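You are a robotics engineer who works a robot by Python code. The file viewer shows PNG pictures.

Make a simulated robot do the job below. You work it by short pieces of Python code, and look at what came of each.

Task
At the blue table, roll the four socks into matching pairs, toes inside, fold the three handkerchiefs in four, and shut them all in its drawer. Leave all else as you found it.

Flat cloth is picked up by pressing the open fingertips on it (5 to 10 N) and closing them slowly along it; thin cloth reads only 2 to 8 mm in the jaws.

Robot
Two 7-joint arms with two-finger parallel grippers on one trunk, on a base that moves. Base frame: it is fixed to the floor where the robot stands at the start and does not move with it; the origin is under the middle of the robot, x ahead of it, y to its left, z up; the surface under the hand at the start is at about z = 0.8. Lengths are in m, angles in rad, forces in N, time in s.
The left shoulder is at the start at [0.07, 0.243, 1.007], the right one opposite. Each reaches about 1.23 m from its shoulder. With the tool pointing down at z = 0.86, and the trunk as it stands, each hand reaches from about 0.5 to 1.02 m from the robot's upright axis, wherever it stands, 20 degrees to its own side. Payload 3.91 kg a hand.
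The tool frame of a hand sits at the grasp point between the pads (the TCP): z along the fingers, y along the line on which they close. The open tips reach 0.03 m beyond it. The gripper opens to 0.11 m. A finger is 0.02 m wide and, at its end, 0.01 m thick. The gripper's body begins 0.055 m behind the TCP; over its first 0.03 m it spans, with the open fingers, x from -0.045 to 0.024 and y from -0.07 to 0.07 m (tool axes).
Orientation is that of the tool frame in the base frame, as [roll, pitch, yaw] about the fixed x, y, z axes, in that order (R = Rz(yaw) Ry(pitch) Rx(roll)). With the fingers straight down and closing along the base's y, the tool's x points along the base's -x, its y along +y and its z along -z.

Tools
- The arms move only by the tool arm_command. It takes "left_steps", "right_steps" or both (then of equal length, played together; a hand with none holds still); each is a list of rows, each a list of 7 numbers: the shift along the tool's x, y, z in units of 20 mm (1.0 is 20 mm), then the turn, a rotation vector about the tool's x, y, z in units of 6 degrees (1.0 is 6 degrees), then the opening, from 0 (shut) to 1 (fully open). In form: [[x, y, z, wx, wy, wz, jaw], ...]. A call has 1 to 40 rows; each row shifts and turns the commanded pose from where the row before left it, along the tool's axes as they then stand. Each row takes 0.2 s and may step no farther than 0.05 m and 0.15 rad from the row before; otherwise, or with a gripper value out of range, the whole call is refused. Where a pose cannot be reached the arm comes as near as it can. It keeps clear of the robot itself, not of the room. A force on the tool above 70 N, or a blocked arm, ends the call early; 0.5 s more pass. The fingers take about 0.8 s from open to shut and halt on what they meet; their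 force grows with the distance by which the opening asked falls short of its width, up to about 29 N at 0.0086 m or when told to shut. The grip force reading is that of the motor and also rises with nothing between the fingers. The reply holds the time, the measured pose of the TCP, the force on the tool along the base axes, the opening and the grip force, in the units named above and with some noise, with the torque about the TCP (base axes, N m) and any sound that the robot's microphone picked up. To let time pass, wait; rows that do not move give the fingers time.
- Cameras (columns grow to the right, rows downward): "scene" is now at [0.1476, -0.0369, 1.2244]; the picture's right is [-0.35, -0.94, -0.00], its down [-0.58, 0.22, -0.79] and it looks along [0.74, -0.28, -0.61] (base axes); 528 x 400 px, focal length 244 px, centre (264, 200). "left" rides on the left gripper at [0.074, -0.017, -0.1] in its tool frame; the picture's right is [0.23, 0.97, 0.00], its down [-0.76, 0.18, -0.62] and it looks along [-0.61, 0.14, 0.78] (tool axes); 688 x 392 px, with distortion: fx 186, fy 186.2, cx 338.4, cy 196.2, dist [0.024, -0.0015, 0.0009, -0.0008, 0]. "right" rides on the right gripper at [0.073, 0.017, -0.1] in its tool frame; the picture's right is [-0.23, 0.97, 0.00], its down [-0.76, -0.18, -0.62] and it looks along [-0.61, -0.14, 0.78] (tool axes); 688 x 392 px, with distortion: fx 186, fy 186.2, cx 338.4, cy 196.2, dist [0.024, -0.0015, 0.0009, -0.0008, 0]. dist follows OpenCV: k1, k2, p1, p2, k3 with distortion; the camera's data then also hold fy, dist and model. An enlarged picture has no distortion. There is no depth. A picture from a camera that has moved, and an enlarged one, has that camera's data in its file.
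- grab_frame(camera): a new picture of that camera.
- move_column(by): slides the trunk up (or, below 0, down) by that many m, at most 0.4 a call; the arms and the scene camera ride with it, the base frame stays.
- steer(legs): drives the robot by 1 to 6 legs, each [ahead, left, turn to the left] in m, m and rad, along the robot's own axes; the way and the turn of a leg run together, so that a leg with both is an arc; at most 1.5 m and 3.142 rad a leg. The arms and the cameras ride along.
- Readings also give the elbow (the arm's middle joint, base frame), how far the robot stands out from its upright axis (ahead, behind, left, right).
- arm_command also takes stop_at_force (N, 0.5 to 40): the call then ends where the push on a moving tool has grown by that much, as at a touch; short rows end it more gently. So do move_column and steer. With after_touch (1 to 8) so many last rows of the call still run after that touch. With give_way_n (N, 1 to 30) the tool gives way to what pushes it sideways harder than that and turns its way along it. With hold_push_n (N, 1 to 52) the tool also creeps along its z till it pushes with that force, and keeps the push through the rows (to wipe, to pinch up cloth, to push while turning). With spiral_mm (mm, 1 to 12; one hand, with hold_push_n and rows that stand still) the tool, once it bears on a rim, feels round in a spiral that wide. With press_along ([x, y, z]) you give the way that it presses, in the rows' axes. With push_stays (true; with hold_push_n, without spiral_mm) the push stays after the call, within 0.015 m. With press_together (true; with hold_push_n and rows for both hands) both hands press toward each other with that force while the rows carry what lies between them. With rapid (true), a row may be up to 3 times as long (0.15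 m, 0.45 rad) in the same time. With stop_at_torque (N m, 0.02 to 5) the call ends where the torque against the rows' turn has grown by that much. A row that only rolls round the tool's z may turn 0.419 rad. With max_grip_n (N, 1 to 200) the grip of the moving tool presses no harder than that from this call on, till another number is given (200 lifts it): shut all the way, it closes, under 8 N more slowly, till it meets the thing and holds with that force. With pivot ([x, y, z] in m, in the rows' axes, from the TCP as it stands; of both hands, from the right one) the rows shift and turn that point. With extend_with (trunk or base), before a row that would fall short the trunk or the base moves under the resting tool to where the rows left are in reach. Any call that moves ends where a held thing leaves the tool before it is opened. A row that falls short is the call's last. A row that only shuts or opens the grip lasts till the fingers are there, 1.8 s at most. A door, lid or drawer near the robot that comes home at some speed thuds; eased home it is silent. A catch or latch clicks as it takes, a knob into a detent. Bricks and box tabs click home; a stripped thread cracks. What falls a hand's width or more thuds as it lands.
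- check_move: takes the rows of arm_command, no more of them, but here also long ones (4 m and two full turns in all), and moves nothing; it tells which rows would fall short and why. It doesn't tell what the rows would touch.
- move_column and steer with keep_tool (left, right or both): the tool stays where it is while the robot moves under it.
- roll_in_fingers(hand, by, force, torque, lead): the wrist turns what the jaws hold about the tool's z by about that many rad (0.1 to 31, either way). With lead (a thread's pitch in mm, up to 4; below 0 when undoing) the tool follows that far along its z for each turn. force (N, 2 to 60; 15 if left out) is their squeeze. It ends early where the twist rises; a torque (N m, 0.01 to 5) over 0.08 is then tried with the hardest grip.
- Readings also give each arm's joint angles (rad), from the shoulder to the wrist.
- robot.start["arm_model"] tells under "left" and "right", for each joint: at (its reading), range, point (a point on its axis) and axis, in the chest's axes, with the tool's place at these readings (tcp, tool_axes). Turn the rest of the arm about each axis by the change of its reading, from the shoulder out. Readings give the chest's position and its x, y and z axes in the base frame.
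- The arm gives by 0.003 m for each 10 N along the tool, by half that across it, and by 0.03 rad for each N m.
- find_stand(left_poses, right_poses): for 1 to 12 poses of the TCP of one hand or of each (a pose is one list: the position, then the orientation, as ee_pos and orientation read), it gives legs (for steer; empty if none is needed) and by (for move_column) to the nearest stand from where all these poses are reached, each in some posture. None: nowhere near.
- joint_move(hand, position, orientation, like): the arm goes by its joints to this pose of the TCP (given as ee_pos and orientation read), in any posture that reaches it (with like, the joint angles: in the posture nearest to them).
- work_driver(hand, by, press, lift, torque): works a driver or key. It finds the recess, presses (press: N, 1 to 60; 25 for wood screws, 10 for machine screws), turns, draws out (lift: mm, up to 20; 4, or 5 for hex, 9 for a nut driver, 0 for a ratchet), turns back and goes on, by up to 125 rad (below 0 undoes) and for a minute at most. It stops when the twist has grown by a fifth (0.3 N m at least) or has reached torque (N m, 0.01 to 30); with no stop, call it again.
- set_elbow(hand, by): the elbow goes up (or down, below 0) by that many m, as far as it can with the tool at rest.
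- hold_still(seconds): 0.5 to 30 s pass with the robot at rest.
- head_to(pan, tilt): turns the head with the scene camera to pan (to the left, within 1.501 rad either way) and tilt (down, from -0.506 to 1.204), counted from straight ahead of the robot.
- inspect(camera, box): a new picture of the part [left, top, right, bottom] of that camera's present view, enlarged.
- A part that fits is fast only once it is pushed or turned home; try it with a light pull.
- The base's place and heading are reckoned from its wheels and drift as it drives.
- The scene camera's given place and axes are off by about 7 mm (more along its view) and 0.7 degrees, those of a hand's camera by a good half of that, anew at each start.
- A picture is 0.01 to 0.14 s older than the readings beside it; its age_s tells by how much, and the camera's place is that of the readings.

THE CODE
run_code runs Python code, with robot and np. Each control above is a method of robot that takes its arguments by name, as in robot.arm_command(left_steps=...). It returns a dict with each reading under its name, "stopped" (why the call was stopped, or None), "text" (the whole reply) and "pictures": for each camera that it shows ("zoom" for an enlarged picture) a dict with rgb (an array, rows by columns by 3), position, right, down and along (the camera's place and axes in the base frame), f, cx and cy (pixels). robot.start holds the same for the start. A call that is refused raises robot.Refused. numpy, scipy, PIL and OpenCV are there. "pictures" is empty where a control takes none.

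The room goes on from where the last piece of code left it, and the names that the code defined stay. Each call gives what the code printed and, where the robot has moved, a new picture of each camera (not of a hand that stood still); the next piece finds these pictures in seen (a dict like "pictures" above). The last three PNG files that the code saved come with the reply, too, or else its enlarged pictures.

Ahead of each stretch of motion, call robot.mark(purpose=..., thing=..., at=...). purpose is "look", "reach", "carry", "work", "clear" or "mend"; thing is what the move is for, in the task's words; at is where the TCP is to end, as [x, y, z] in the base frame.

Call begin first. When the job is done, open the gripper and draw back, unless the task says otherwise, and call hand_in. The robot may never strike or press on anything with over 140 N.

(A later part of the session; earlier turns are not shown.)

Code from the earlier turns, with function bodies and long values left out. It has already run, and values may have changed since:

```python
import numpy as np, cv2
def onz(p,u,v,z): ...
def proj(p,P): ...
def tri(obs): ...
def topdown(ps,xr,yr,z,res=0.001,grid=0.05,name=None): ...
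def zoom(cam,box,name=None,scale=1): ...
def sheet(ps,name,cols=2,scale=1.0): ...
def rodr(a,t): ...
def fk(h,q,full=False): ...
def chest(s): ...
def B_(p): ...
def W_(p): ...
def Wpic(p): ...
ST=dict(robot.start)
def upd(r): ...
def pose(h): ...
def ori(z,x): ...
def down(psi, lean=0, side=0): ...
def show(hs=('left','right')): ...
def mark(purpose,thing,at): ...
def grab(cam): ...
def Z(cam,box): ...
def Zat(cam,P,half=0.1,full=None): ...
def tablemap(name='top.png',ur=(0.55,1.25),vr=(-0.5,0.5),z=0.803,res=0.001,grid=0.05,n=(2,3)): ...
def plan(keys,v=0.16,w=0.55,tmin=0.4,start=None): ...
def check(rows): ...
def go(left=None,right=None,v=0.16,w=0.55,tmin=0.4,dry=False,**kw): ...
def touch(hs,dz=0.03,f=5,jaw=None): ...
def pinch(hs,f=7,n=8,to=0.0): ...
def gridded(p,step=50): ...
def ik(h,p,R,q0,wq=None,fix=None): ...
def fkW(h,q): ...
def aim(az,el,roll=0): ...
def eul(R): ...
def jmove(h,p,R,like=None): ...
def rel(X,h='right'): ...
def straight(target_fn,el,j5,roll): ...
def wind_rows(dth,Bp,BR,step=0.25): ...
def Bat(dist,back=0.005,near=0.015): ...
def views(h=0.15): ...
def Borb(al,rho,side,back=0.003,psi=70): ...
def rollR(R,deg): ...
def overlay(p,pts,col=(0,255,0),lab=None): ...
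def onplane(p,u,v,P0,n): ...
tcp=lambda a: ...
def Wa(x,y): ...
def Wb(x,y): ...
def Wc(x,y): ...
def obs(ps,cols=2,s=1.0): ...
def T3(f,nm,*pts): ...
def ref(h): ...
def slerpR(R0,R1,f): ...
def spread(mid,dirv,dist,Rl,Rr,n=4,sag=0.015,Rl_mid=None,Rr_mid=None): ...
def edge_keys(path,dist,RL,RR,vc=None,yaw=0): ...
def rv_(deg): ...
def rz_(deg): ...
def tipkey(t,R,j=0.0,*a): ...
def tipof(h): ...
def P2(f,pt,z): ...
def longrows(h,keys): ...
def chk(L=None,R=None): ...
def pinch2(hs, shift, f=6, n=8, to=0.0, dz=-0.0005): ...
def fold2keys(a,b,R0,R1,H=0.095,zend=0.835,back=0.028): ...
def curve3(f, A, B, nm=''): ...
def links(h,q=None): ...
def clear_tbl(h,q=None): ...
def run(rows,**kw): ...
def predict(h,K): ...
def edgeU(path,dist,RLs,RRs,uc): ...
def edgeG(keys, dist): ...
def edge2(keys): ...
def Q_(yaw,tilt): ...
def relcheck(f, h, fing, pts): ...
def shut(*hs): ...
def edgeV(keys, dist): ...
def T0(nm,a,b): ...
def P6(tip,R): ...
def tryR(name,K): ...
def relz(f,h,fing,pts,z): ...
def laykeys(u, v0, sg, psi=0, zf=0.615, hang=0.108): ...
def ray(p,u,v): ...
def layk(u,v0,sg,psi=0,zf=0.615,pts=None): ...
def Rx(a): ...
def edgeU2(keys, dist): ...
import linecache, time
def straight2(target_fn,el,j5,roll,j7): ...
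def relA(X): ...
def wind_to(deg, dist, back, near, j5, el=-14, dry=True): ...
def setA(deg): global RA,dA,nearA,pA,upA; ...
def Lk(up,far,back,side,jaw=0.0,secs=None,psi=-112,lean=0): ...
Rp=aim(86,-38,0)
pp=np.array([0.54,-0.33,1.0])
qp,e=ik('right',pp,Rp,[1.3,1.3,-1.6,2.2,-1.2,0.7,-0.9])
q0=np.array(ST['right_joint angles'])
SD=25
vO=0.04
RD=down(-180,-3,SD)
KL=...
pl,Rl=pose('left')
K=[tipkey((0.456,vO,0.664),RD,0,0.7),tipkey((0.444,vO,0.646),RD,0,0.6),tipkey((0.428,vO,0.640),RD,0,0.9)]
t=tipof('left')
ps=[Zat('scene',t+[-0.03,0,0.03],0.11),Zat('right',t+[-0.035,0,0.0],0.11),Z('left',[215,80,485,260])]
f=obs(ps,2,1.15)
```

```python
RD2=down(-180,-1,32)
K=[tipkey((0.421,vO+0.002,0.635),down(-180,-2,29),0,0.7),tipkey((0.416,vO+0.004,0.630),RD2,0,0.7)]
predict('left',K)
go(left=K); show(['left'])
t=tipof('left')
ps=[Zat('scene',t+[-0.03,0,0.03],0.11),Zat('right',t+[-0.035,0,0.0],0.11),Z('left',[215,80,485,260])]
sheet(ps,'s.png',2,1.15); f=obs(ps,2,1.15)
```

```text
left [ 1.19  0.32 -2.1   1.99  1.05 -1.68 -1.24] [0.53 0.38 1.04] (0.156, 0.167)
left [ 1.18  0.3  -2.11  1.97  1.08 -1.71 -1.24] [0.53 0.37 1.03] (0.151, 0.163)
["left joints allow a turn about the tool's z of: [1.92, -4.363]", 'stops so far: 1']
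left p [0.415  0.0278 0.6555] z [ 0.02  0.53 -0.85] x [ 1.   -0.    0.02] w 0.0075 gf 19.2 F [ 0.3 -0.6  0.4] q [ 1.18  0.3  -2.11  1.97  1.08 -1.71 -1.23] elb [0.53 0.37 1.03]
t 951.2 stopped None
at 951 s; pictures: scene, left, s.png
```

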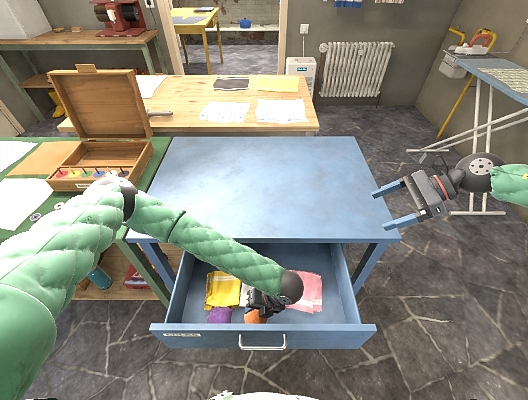

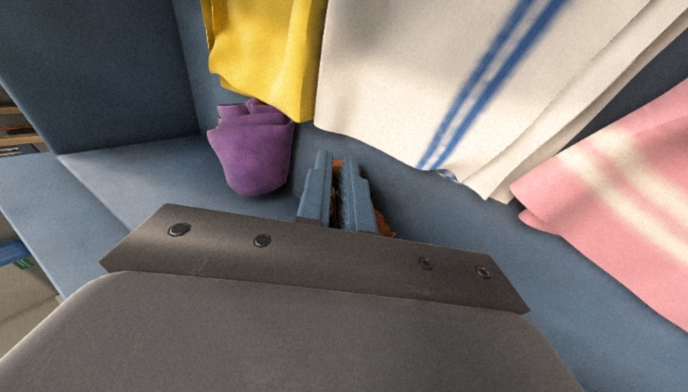

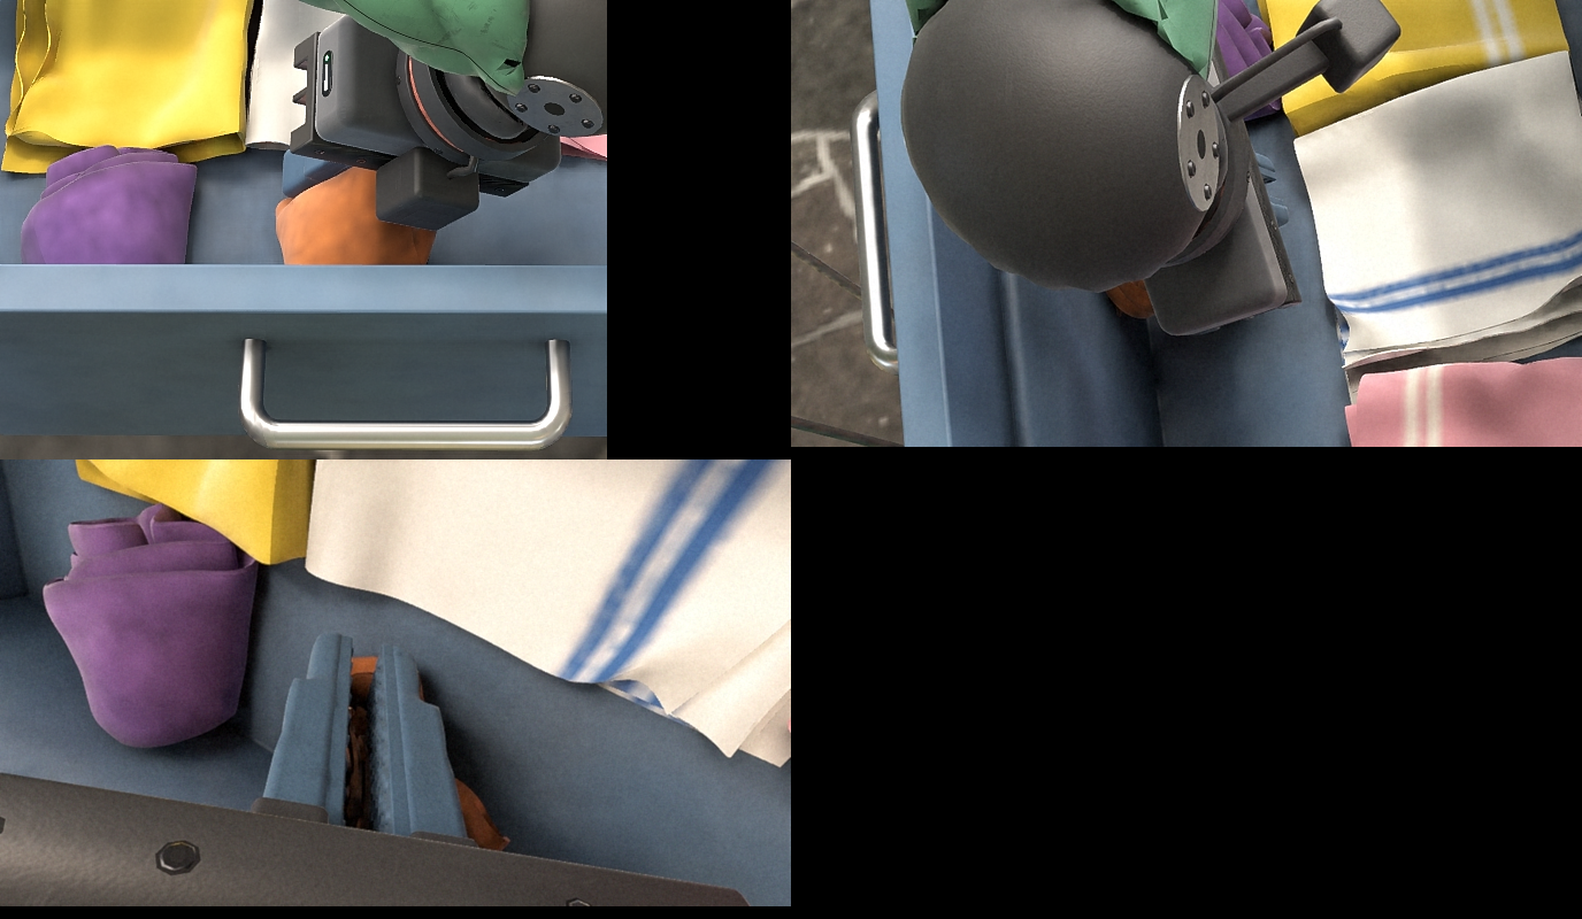

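```python
t=tipof('left')
mark('clear','orange sock roll',(0.46,0.03,0.76))
K=[tipkey(t+[0.001,0.002,0.006],RD2,0.03,0.8),tipkey(t+[0.014,0.001,0.014],RD2,0.04,0.7),tipkey(t+[0.032,-0.004,0.04],down(-180,2,24),0.05,0.6),tipkey((0.455,0.035,0.735),down(-172,4,8),0.06,0.9)]
predict('left',K)
go(left=K); show(['left'])
ps=[Zat('scene',[0.39,0.06,0.64],0.11),Zat('right',[0.385,0.04,0.64],0.09),Zat('left',[0.39,0.05,0.64],0.1)]
sheet(ps,'s.png',2,1.15); f=obs(ps,2,1.15)
```

```text
left [ 1.18  0.31 -2.11  1.98  1.09 -1.72 -1.24] [0.53 0.37 1.04] (0.153, 0.165)
left [ 1.2   0.31 -2.1   1.97  1.1  -1.72 -1.26] [0.54 0.37 1.05] (0.151, 0.16)
left [ 1.23  0.39 -2.03  2.02  1.12 -1.62 -1.34] [0.53 0.41 1.07] (0.154, 0.155)
left [ 1.25  0.55 -1.9   2.16  1.16 -1.45 -1.31] [0.51 0.49 1.09] (0.195, 0.195)
["left joints allow a turn about the tool's z of: [1.745, -4.712]", 'stops so far: 1']
left p [0.4586 0.0307 0.7642] z [-0.09  0.13 -0.99] x [ 0.99  0.14 -0.07] w 0.0595 gf 0.0 F [ 0.1 -0.2 -0.3] q [ 1.25  0.55 -1.89  2.15  1.16 -1.45 -1.31] elb [0.51 0.49 1.09]
t 954.8 stopped None
at 955 s; pictures: scene, left, s.png
```

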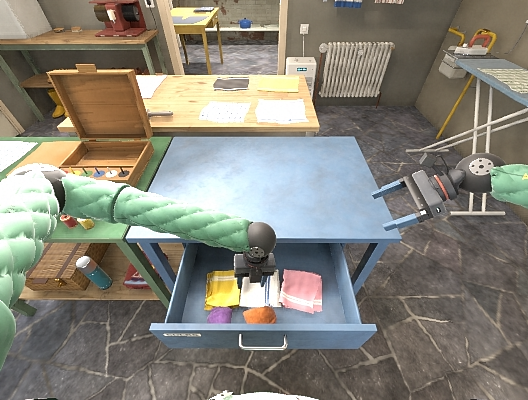

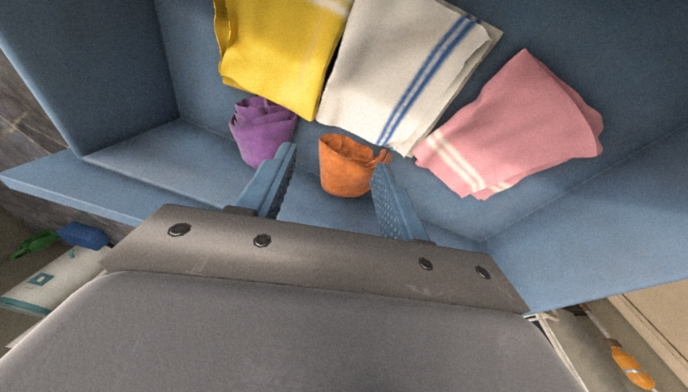

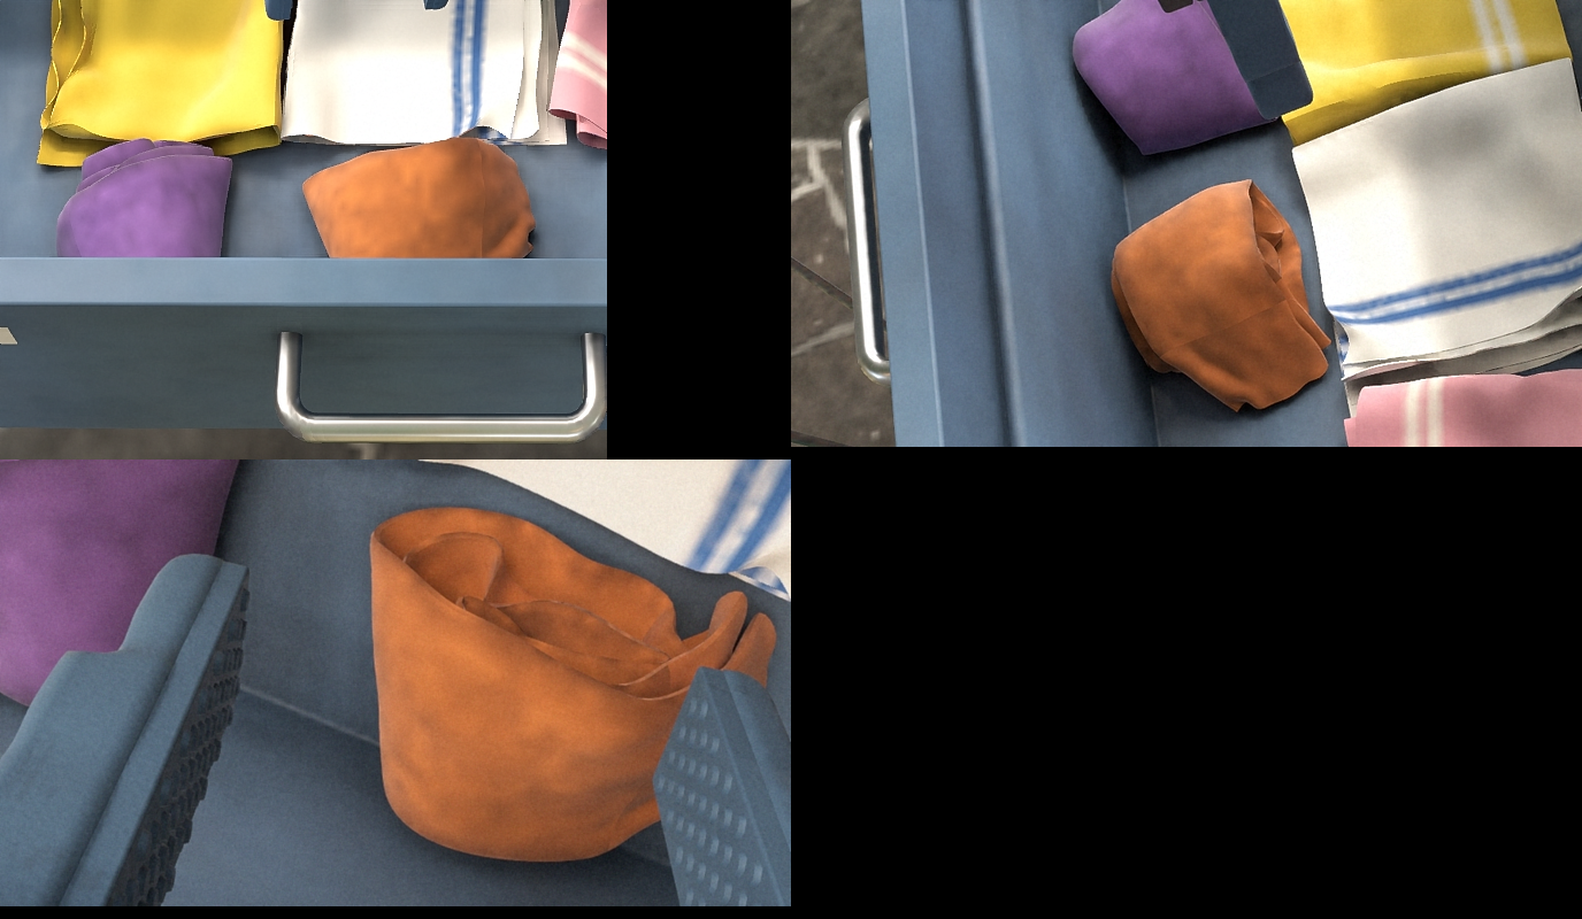

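```python
for nm,pts in dict(cuffFarOuter=[(1326,372),(768,616)],cuffFarInner=[(1329,346),(738,592)],leftFar=[(1251,181),(373,535),(303,184)],topFar=[(1283,283),(645,698),(478,138)],core=[(1281,235),(470,600)],cuffNear=[(1242,410),(535,230)]).items():
    X=T3(f,nm,*pts)
for pt,z in [((1242,410),0.625),((1160,372),0.63),((1115,250),0.65),((665,600),0.617)]: print(pt,np.round(onz(*f(pt)[0],z),4))
ps=[Z('left',[305,120,405,205]),Zat('right',[0.385,0.0,0.64],0.055)]
sheet(ps,'s.png',2,1.2); f=obs(ps,2,1.2)
```

```text
cuffFarOuter [ 0.4304 -0.0332  0.6072] [0.9 0.9]
cuffFarInner [ 0.4344 -0.0223  0.6099] [0.6 0.6]
leftFar [0.4157 0.0652 0.6226] [0.8 2.4 2.3]
topFar [ 0.4251 -0.0131  0.6515] [3.7 8.9 7.7]
core [0.4173 0.0376 0.6215] [7. 7.]
cuffNear [ 0.3932 -0.0482  0.6229] [1.4 1.4]
(1242, 410) [ 0.3929 -0.0507  0.625 ]
(1160, 372) [ 0.3598 -0.0235  0.63  ]
(1115, 250) [0.3556 0.0287 0.65  ]
(665, 600) [ 0.4286 -0.0054  0.617 ]
at 955 s; pictures: s.png
```

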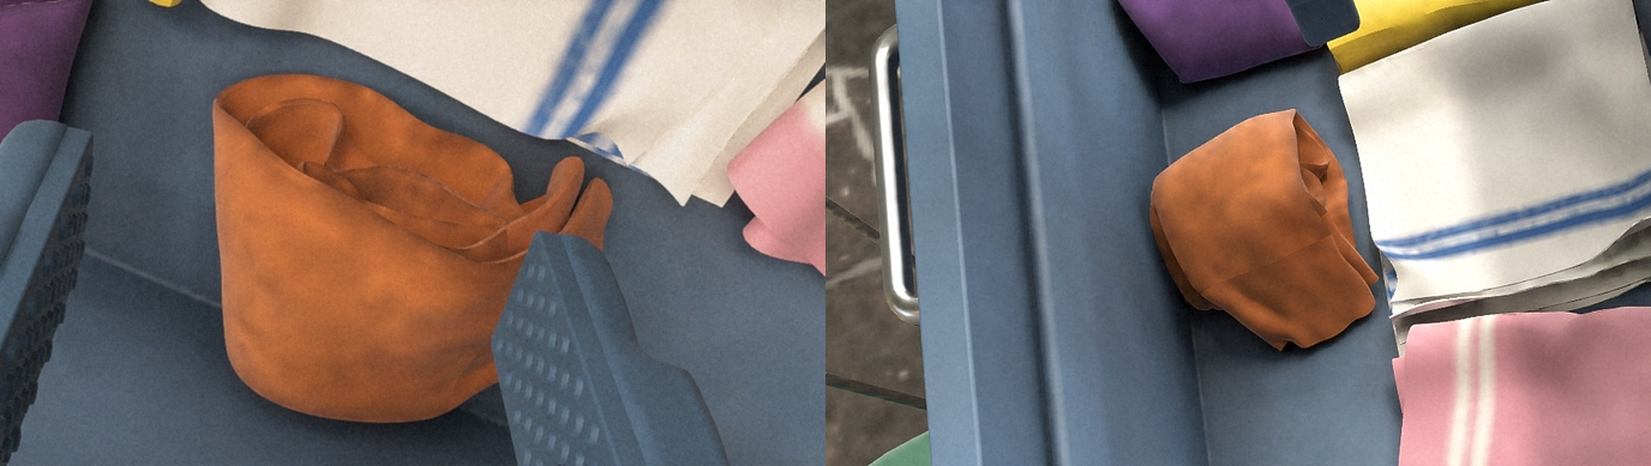

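```python
RP=down(-165,15,0)
c=np.array([0.398,0.005,0.626])
K=[tipkey(c-0.06*RP[:,2],RP,0.11,0.9),tipkey(c,RP,0.11,0.9)]
predict('left',K)
for kx in K:
    p_,R_=kx[0],kx[1]
    print('body min u',min((p_+R_@np.array(b))[0] for b in [(-0.045,0.02,-0.055),(-0.045,-0.02,-0.055),(-0.024,0.07,-0.055),(-0.024,-0.07,-0.055)]))
mark('work','tuck in the cuffs of the orange roll',c-0.03*RP[:,2])
go(left=K); show(['left'])
ps=[Zat('scene',[0.39,0.02,0.64],0.09),Z('left',[215,80,485,260])]
sheet(ps,'s.png',2,1.2); f=obs(ps,2,1.2)
```

```text
left [ 1.12  0.59 -1.86  2.11  1.2  -1.26 -1.29] [0.47 0.51 1.04] (0.159, 0.159)
left [ 1.05  0.56 -1.89  2.04  1.13 -1.21 -1.3 ] [0.46 0.5  1.01] (0.143, 0.143)
body min u 0.38708804751279974
body min u 0.3720880475127997
["left joints allow a turn about the tool's z of: [1.92, -5.061]", 'stops so far: 1']
left p [0.4052 0.0074 0.6558] z [-0.25 -0.07 -0.97] x [ 0.93  0.25 -0.26] w 0.1096 gf 0.1 F [ 0.1 -0.5 -0.3] q [ 1.04  0.56 -1.88  2.04  1.13 -1.21 -1.31] elb [0.46 0.5  1.  ]
t 957.0 stopped None
at 957 s; pictures: scene, left, s.png
```

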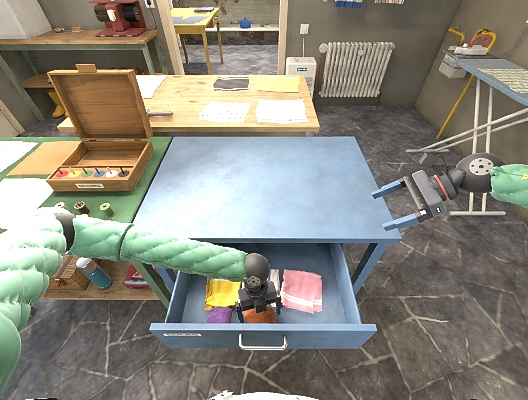

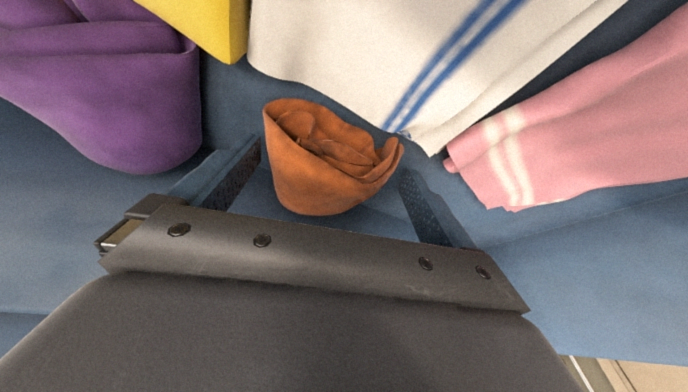

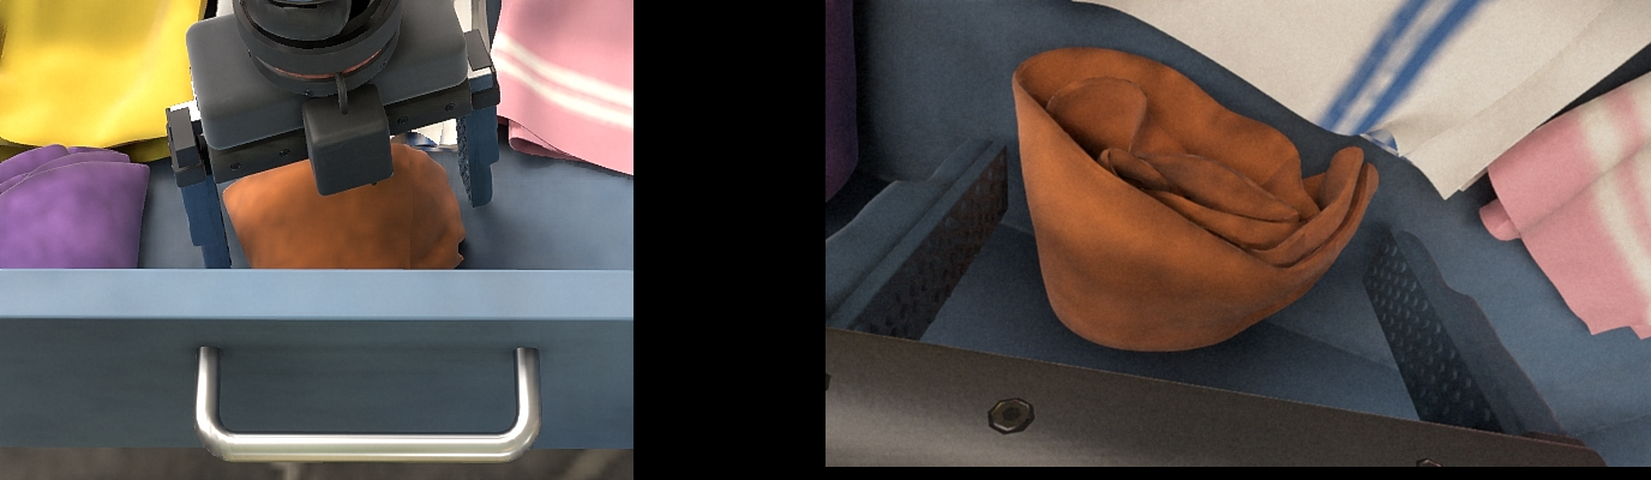

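```python
r=touch(['left'],0.016,2.5); show(['left']); t=tipof('left'); print(t)
zt=t[2]+0.002
RP2=down(-176,15,0)
c=np.array([0.402,0.012,zt])
K=[tipkey((0.399,0.006,zt),RP,0.108,0.3),tipkey((0.401,0.008,zt),down(-170,15,0),0.085,0.8),tipkey(c,RP2,0.045,1.3),tipkey(c,RP2,0.045,0.5)]
go(left=K); show(['left'])
ps=[Zat('scene',[0.39,0.02,0.64],0.09),Z('left',[215,80,485,260])]
sheet(ps,'s.png',2,1.2); f=obs(ps,2,1.2)
```

```text
["left joints allow a turn about the tool's z of: [1.92, -5.061]", 'stops so far: 1', "stopped in row 4 (left hand): the force on the tool changed by as much as was asked; the commanded pose now lies on the row's line, as far along as the tool got"]
left p [0.4048 0.0075 0.6413] z [-0.25 -0.07 -0.97] x [ 0.93  0.25 -0.26] w 0.1096 gf 0.1 F [-0.3 -0.5  0.5] q [ 1.03  0.56 -1.9   2.02  1.12 -1.19 -1.31] elb [0.46 0.49 1.  ]
t 958.6 stopped stopped in row 4 (left hand): the force on the tool changed by as much as was asked; the commanded pose now lies on the row's line, as far along as the tool got
[0.39729837 0.00547198 0.61232379]
["left joints allow a turn about the tool's z of: [1.571, -5.061]", 'stops so far: 1']
left p [0.4104 0.0116 0.6435] z [-0.26 -0.01 -0.97] x [ 0.96  0.07 -0.26] w 0.0443 gf 0.1 F [ 0.  -0.3  0.1] q [ 1.07  0.54 -1.93  2.    1.16 -1.22 -1.49] elb [0.47 0.48 1.01]
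t 961.8 stopped None
at 962 s; pictures: scene, left, s.png
```

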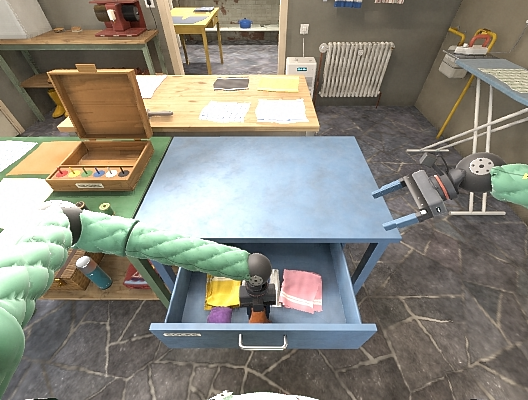

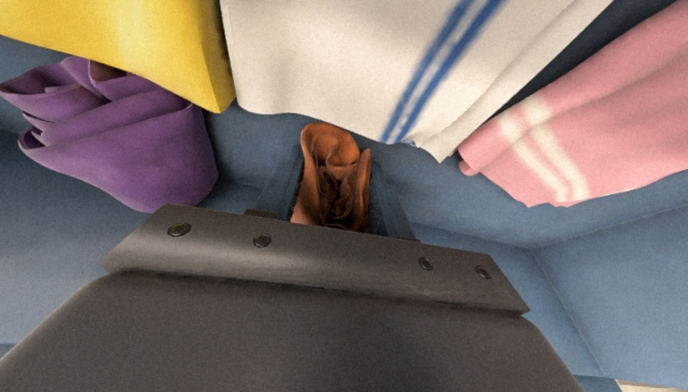

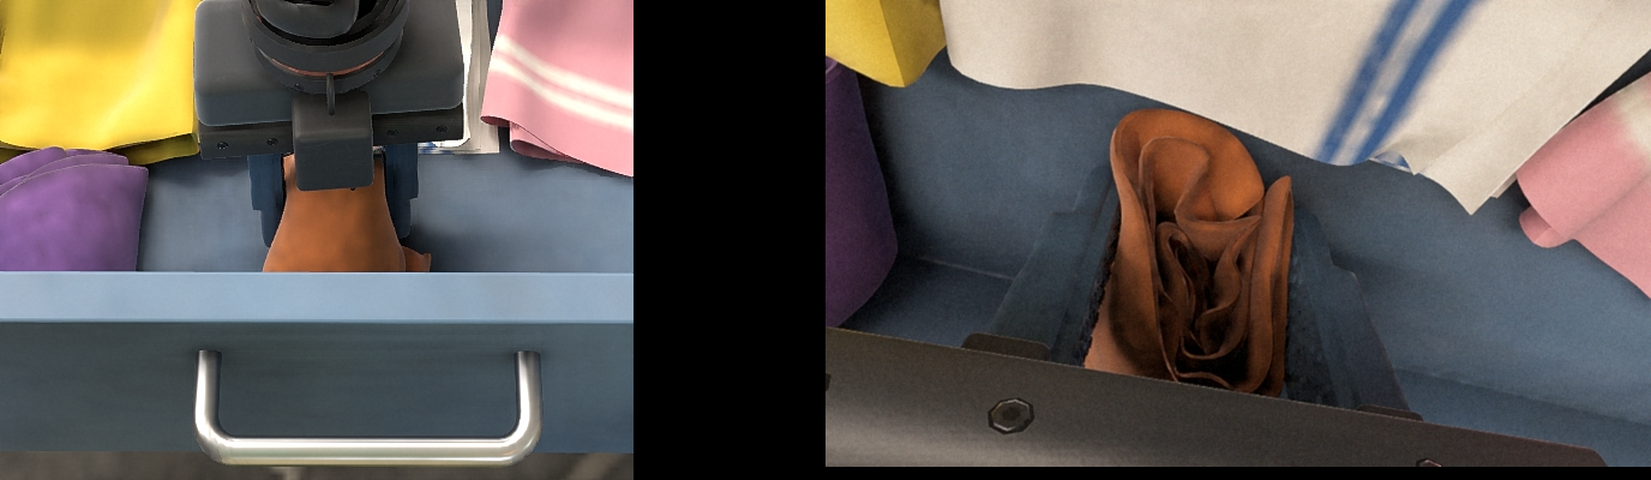

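```python
t=tipof('left')
mark('clear','orange sock roll',(0.44,0.02,0.76))
K=[tipkey(t+[0,0.0,0.007],down(-176,15,12),0.05,0.7),tipkey(t+[0,-0.004,0.014],down(-176,15,14),0.075,0.8),tipkey(t+[0.001,-0.002,0.022],down(-176,15,12),0.10,0.8),
   tipkey(t+[0.016,-0.008,0.07],down(-174,13,7),0.105,0.7),tipkey((0.44,0.012,0.745),down(-168,8,2),0.095,0.7)]
go(left=K); show(['left'])
ps=[Zat('scene',[0.39,0.06,0.64],0.11),Zat('right',[0.385,0.04,0.64],0.09),Zat('left',[0.39,0.03,0.64],0.08)]
sheet(ps,'s.png',2,1.15); f=obs(ps,2,1.15)
```

```text
["left joints allow a turn about the tool's z of: [1.745, -4.538]", 'stops so far: 1']
left p [0.4436 0.0127 0.7752] z [-0.14  0.   -0.99] x [ 0.97  0.21 -0.14] w 0.0954 gf 0.1 F [ 0.  -0.4 -0.3] q [ 1.22  0.58 -1.84  2.18  1.19 -1.36 -1.26] elb [0.49 0.5  1.08]
t 966.1 stopped None
at 966 s; pictures: scene, left, s.png
```

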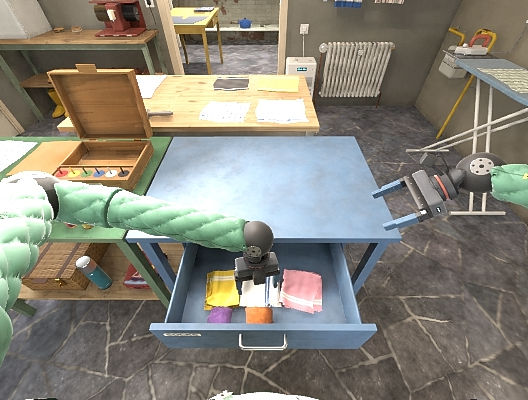

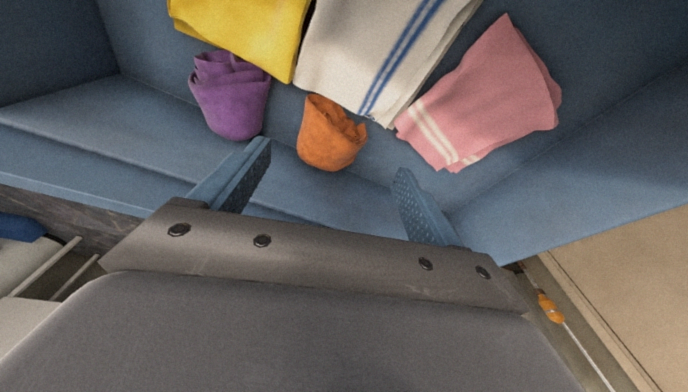

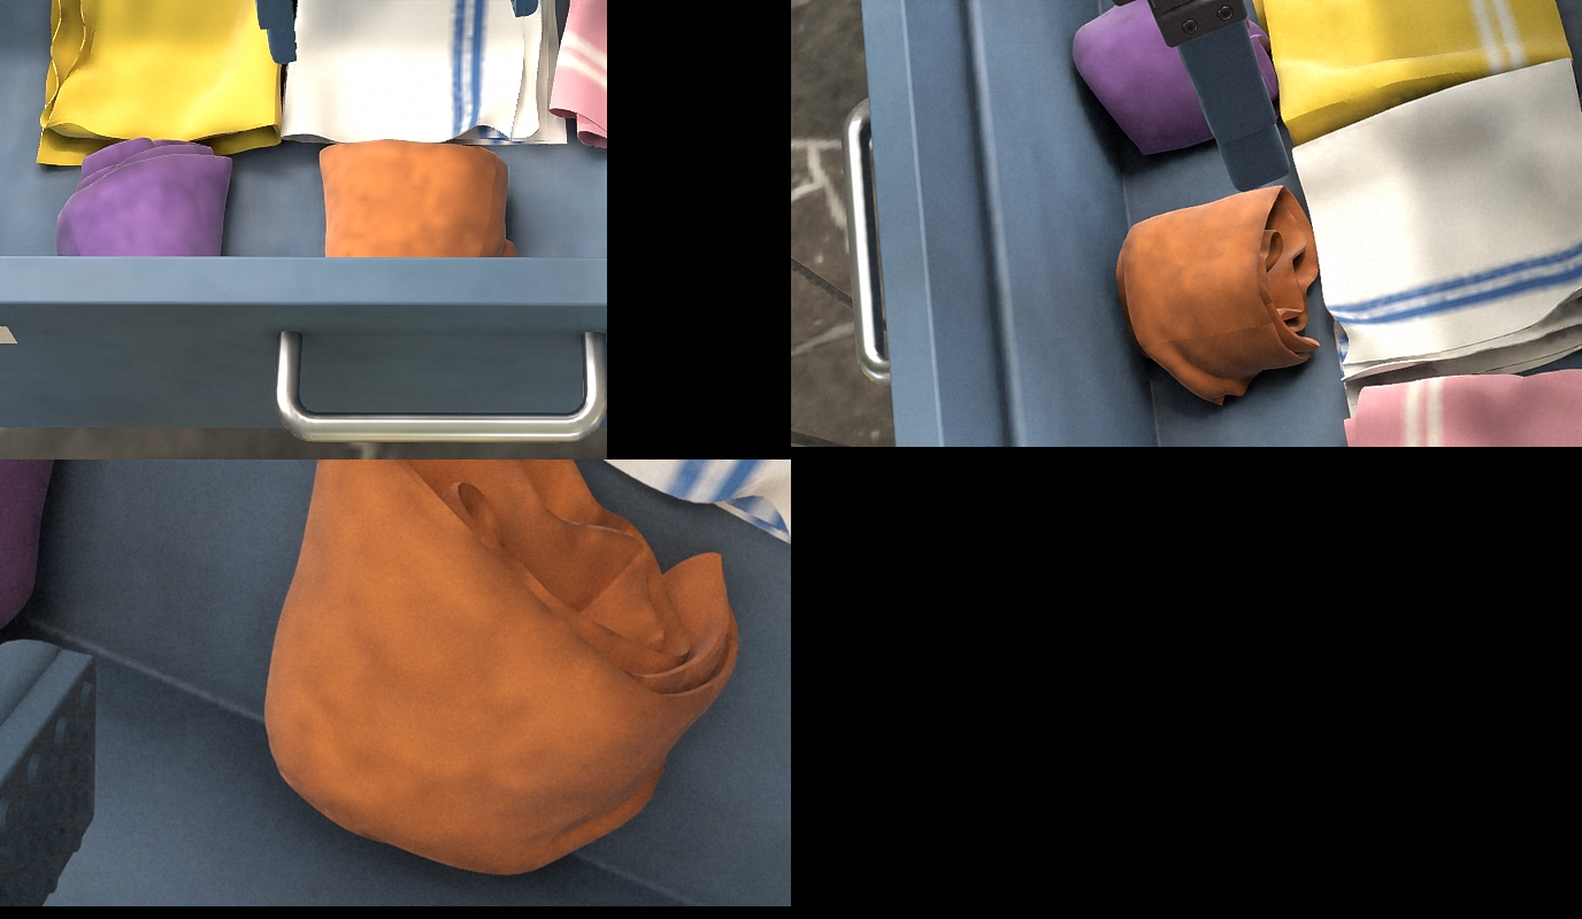

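```python
ps=[Zat('scene',[0.49,-0.14,0.62],0.11),Zat('right',[0.49,-0.14,0.62],0.12),Zat('left',[0.49,-0.14,0.62],0.13),Zat('left',[0.40,0.135,0.64],0.08)]
sheet(ps,'s.png',2,1.15); f=obs(ps,2,1.15)
```

```text
at 966 s; pictures: s.png
```

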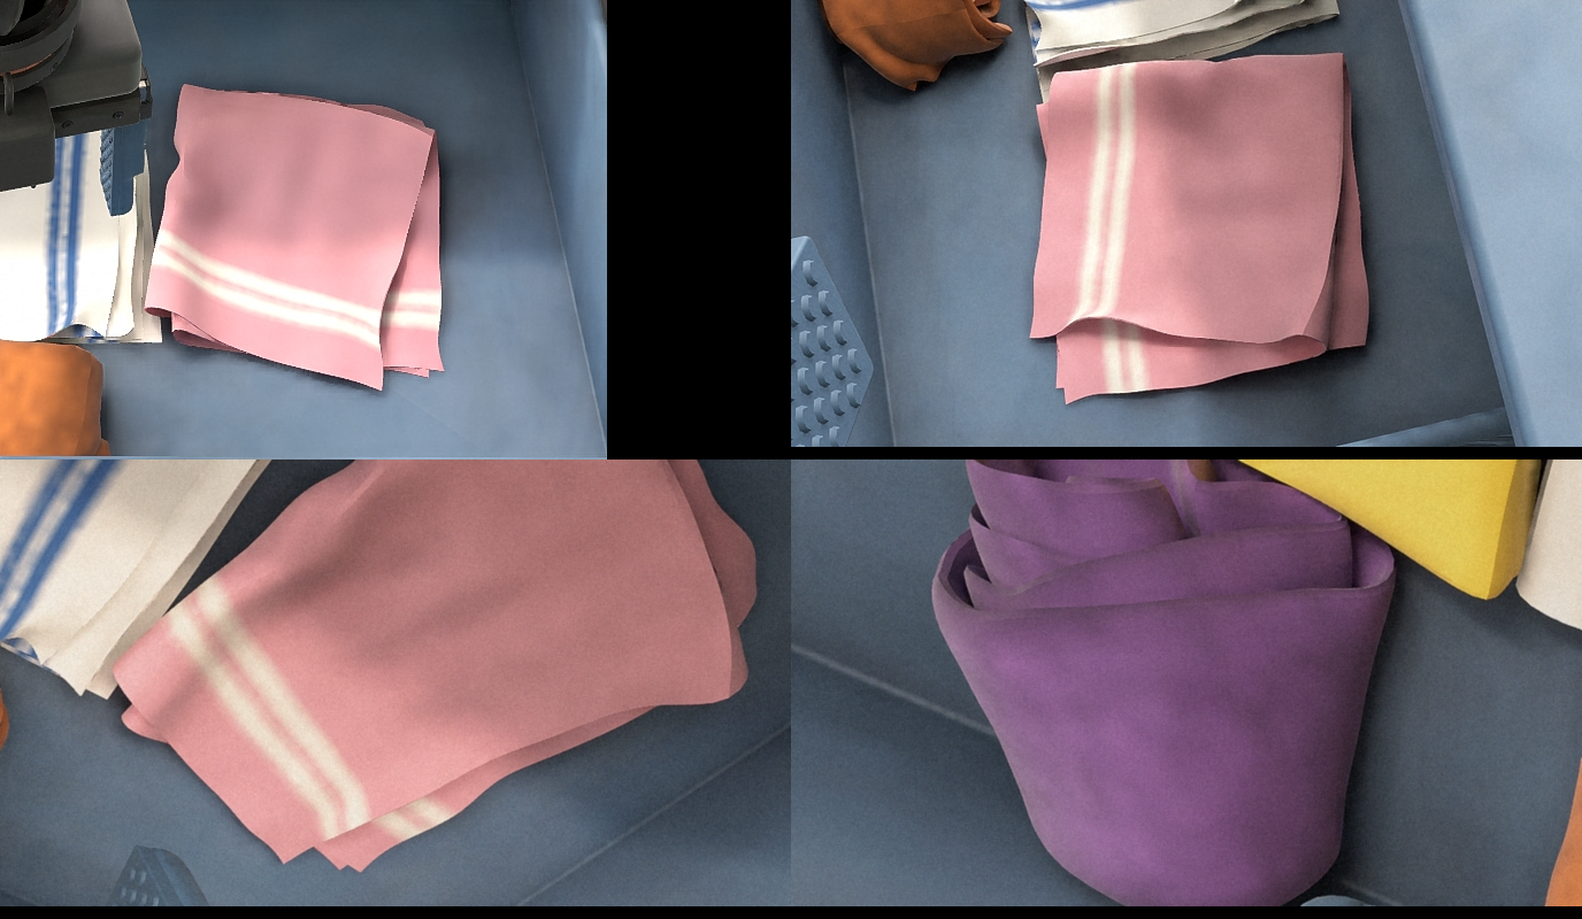

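```python
A=T3(f,'top',(381,389),(1031,337),(283,863)); B=T3(f,'c2',(443,371),(1066,403),(360,871)); C=T3(f,'c3',(428,376),(1057,388),(343,869))
print(np.linalg.norm((A-B)[:2]),np.linalg.norm((A-C)[:2]))
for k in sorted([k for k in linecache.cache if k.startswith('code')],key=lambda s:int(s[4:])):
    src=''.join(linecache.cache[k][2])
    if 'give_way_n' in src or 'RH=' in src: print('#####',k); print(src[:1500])
bar=np.array([0.285,-0.002,0.731])
ps=[overlay(Zat('scene',bar,0.09),[bar,bar+[0,0.05,0],bar-[0,0.05,0]]),overlay(Zat('right',bar,0.09),[bar,bar+[0,0.05,0],bar-[0,0.05,0]])]
sheet(ps,'s.png',2,1.15); f=obs(ps,2,1.15)
```

```text
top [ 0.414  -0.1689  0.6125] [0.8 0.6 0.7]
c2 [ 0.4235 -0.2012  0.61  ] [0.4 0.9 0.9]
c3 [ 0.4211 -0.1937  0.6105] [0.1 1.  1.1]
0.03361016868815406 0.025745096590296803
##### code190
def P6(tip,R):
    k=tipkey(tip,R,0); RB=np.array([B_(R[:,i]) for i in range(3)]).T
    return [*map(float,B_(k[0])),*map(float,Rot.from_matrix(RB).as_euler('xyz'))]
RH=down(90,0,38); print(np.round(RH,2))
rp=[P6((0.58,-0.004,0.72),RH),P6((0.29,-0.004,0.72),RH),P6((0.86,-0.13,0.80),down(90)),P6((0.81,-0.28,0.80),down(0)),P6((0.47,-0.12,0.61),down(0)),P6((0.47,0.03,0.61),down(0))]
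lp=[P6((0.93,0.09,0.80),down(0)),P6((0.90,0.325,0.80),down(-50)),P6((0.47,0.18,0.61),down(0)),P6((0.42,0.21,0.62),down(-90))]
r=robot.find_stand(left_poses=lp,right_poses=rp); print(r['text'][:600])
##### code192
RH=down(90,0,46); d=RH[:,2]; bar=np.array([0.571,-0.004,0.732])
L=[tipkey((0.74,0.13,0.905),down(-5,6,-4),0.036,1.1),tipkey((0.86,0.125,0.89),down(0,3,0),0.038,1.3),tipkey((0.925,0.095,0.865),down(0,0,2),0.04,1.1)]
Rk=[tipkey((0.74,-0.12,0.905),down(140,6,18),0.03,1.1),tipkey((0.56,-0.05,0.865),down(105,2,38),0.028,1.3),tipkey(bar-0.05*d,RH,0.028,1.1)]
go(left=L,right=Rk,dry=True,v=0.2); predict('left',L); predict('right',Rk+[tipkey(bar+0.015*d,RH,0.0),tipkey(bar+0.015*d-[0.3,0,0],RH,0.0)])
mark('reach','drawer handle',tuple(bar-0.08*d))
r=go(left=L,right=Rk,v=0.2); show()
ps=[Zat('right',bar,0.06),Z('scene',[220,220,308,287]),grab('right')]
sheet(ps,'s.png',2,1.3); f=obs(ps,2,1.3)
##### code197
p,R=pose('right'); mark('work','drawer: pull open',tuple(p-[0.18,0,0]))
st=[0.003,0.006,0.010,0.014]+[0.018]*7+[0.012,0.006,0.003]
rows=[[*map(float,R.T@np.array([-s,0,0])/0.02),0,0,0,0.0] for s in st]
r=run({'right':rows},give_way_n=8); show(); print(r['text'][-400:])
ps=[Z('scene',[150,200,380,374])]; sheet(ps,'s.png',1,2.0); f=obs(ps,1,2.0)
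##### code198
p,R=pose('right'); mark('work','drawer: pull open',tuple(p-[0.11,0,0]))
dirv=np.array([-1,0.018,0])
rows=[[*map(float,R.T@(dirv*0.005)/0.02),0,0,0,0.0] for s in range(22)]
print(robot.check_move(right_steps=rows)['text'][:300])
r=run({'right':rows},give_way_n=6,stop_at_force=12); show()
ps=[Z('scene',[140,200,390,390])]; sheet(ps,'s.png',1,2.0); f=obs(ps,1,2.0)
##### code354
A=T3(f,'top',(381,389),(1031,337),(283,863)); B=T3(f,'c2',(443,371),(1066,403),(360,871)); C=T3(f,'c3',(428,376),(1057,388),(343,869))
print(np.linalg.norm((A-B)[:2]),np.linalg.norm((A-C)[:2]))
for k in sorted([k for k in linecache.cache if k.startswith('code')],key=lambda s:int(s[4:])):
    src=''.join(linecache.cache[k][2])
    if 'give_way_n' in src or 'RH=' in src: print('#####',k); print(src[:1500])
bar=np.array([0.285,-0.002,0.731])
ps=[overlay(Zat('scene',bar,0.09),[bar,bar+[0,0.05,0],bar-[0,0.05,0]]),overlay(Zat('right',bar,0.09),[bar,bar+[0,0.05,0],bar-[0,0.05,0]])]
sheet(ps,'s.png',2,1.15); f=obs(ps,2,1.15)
at 966 s; pictures: s.png
```

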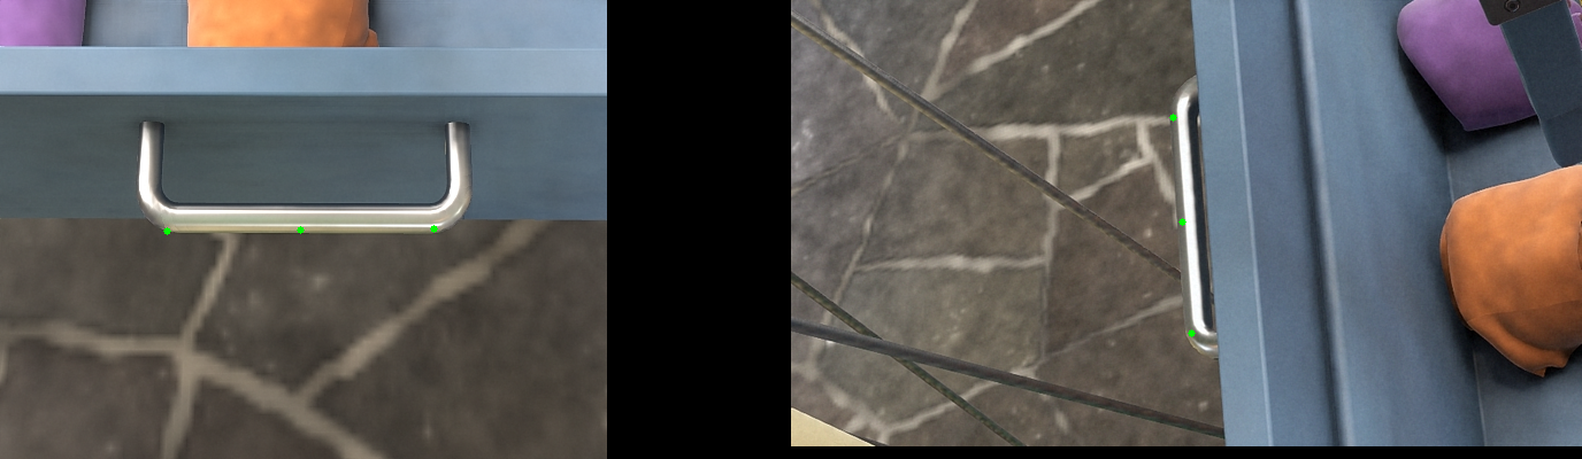

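```python
RF=down(-180,1,0)
cA=np.array([0.4095,-0.163,0.632])
K=[tipkey((0.43,-0.09,0.725),down(-176,5,0),0.03,1.0),tipkey(cA+[0.003,0.004,0.03],RF,0.0,0.8),tipkey(cA,RF,0.0,0.6)]
predict('left',K+[tipkey((0.4085,-0.193,0.61),RF,0)]); print(go(left=K+[tipkey((0.4085,-0.193,0.61),RF,0)],dry=True)['text'])
```

```text
left [ 1.19  0.37 -1.85  2.08  1.13 -1.38 -1.27] [0.53 0.4  1.05] (0.203, 0.205)
left [ 1.12  0.21 -1.92  1.95  1.   -1.36 -1.26] [0.53 0.31 1.01] (0.169, 0.184)
left [ 1.09  0.2  -1.94  1.9   0.97 -1.33 -1.27] [0.52 0.31 0.99] (0.153, 0.171)
left [ 1.06  0.14 -1.94  1.82  0.96 -1.32 -1.27] [0.52 0.28 0.98] (0.142, 0.161)
14 rows; every row is in reach
every row is in reach
at 966 s; pictures: scene
```

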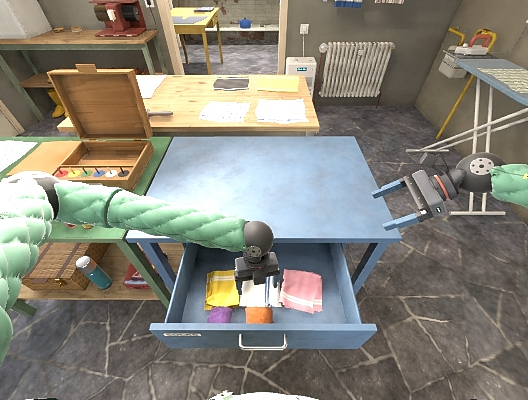

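```python
mark('reach','top corner of the pink handkerchief',cA+[0,0,0.01])
go(left=K); show(['left'])
t=tipof('left'); print(t)
fp=[np.array([0.4095+a,-0.163+b,0.611]) for a in(-0.01,0.01) for b in(-0.01,0.01)]
ps=[overlay(Zat('scene',[0.42,-0.17,0.62],0.06),fp),overlay(Zat('left',[0.425,-0.17,0.612],0.06),fp),overlay(Zat('right',[0.42,-0.17,0.62],0.06),fp)]
sheet(ps,'s.png',2,1.15); f=obs(ps,2,1.15)
```

```text
["left joints allow a turn about the tool's z of: [2.094, -5.411]", 'stops so far: 1']
left p [ 0.4096 -0.1626  0.6616] z [-0.02 -0.   -1.  ] x [ 1.    0.   -0.02] w 0.0 gf 23.0 F [ 0.3 -0.5 -0.1] q [ 1.09  0.2  -1.94  1.9   0.97 -1.33 -1.27] elb [0.52 0.31 0.99]
t 969.0 stopped None
[ 0.40888131 -0.16268186  0.63160797]
at 969 s; pictures: scene, left, s.png
```

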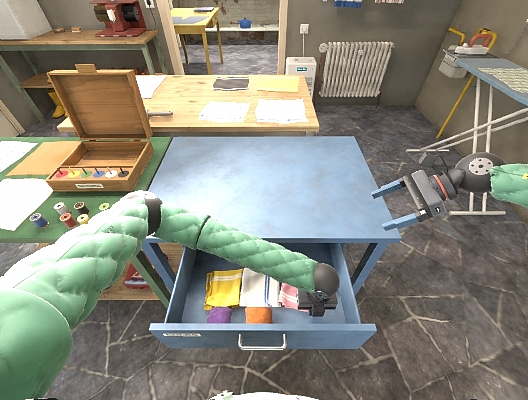

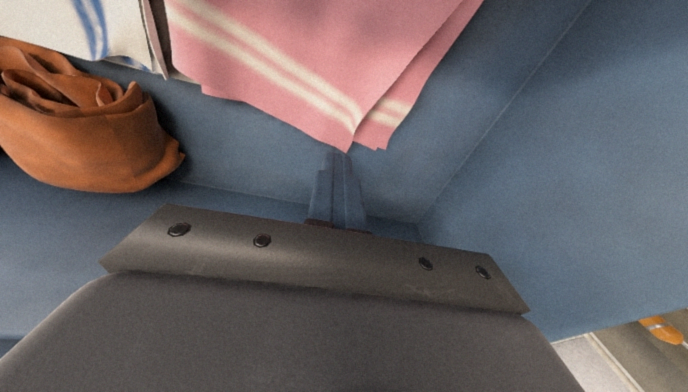

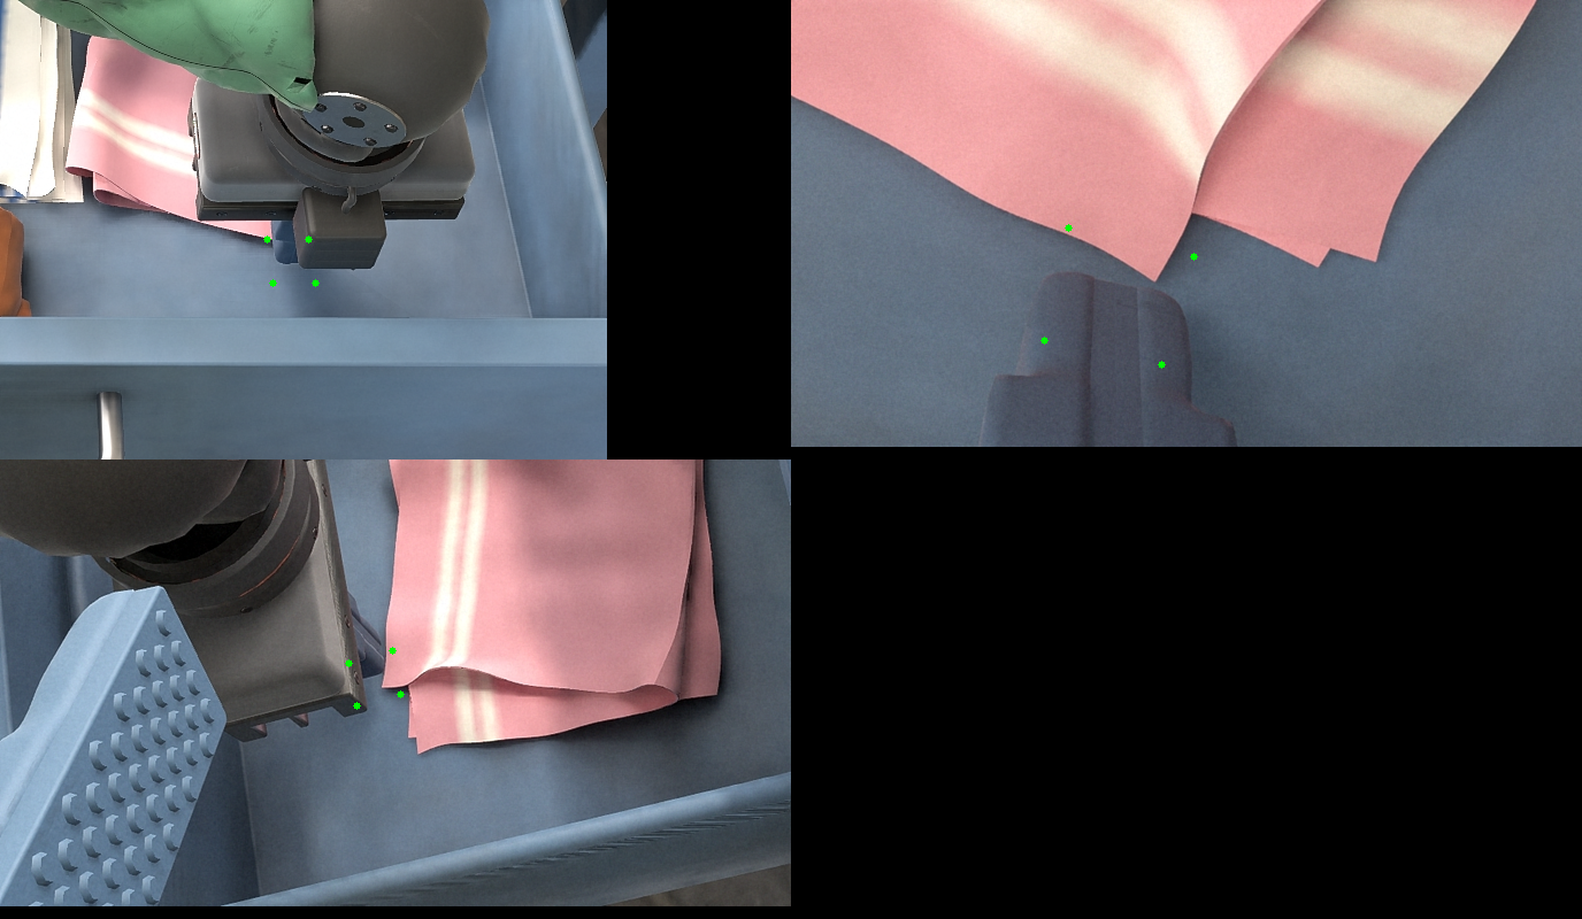

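```python
for nm,pt in dict(A=(1156,281),edge=(1068,235),low=(1195,213),C=(1319,267),B=(1377,261)).items(): print(nm,[np.round(onz(*f(pt)[0],z)[:2],4) for z in (0.6105,0.6125)])
t=tipof('left')
for pt in ((1092,277),(1135,287),(1050,274),(1172,296)): print('tip edge',np.round(onz(*f(pt)[0],t[2])-t,4))
```

```text
A [array([ 0.4138, -0.1684]), array([ 0.4148, -0.1681])]
edge [array([ 0.4182, -0.1533]), array([ 0.4191, -0.1531])]
low [array([ 0.4261, -0.1713]), array([ 0.4269, -0.171 ])]
C [array([ 0.422 , -0.1927]), array([ 0.4228, -0.1921])]
B [array([ 0.425 , -0.2012]), array([ 0.4258, -0.2005])]
tip edge [0.0137 0.0062 0.    ]
tip edge [0.0136 0.0001 0.    ]
tip edge [0.0128 0.0118 0.    ]
tip edge [ 0.0134 -0.0052  0.    ]
at 969 s; pictures: none, as the robot has not moved
```

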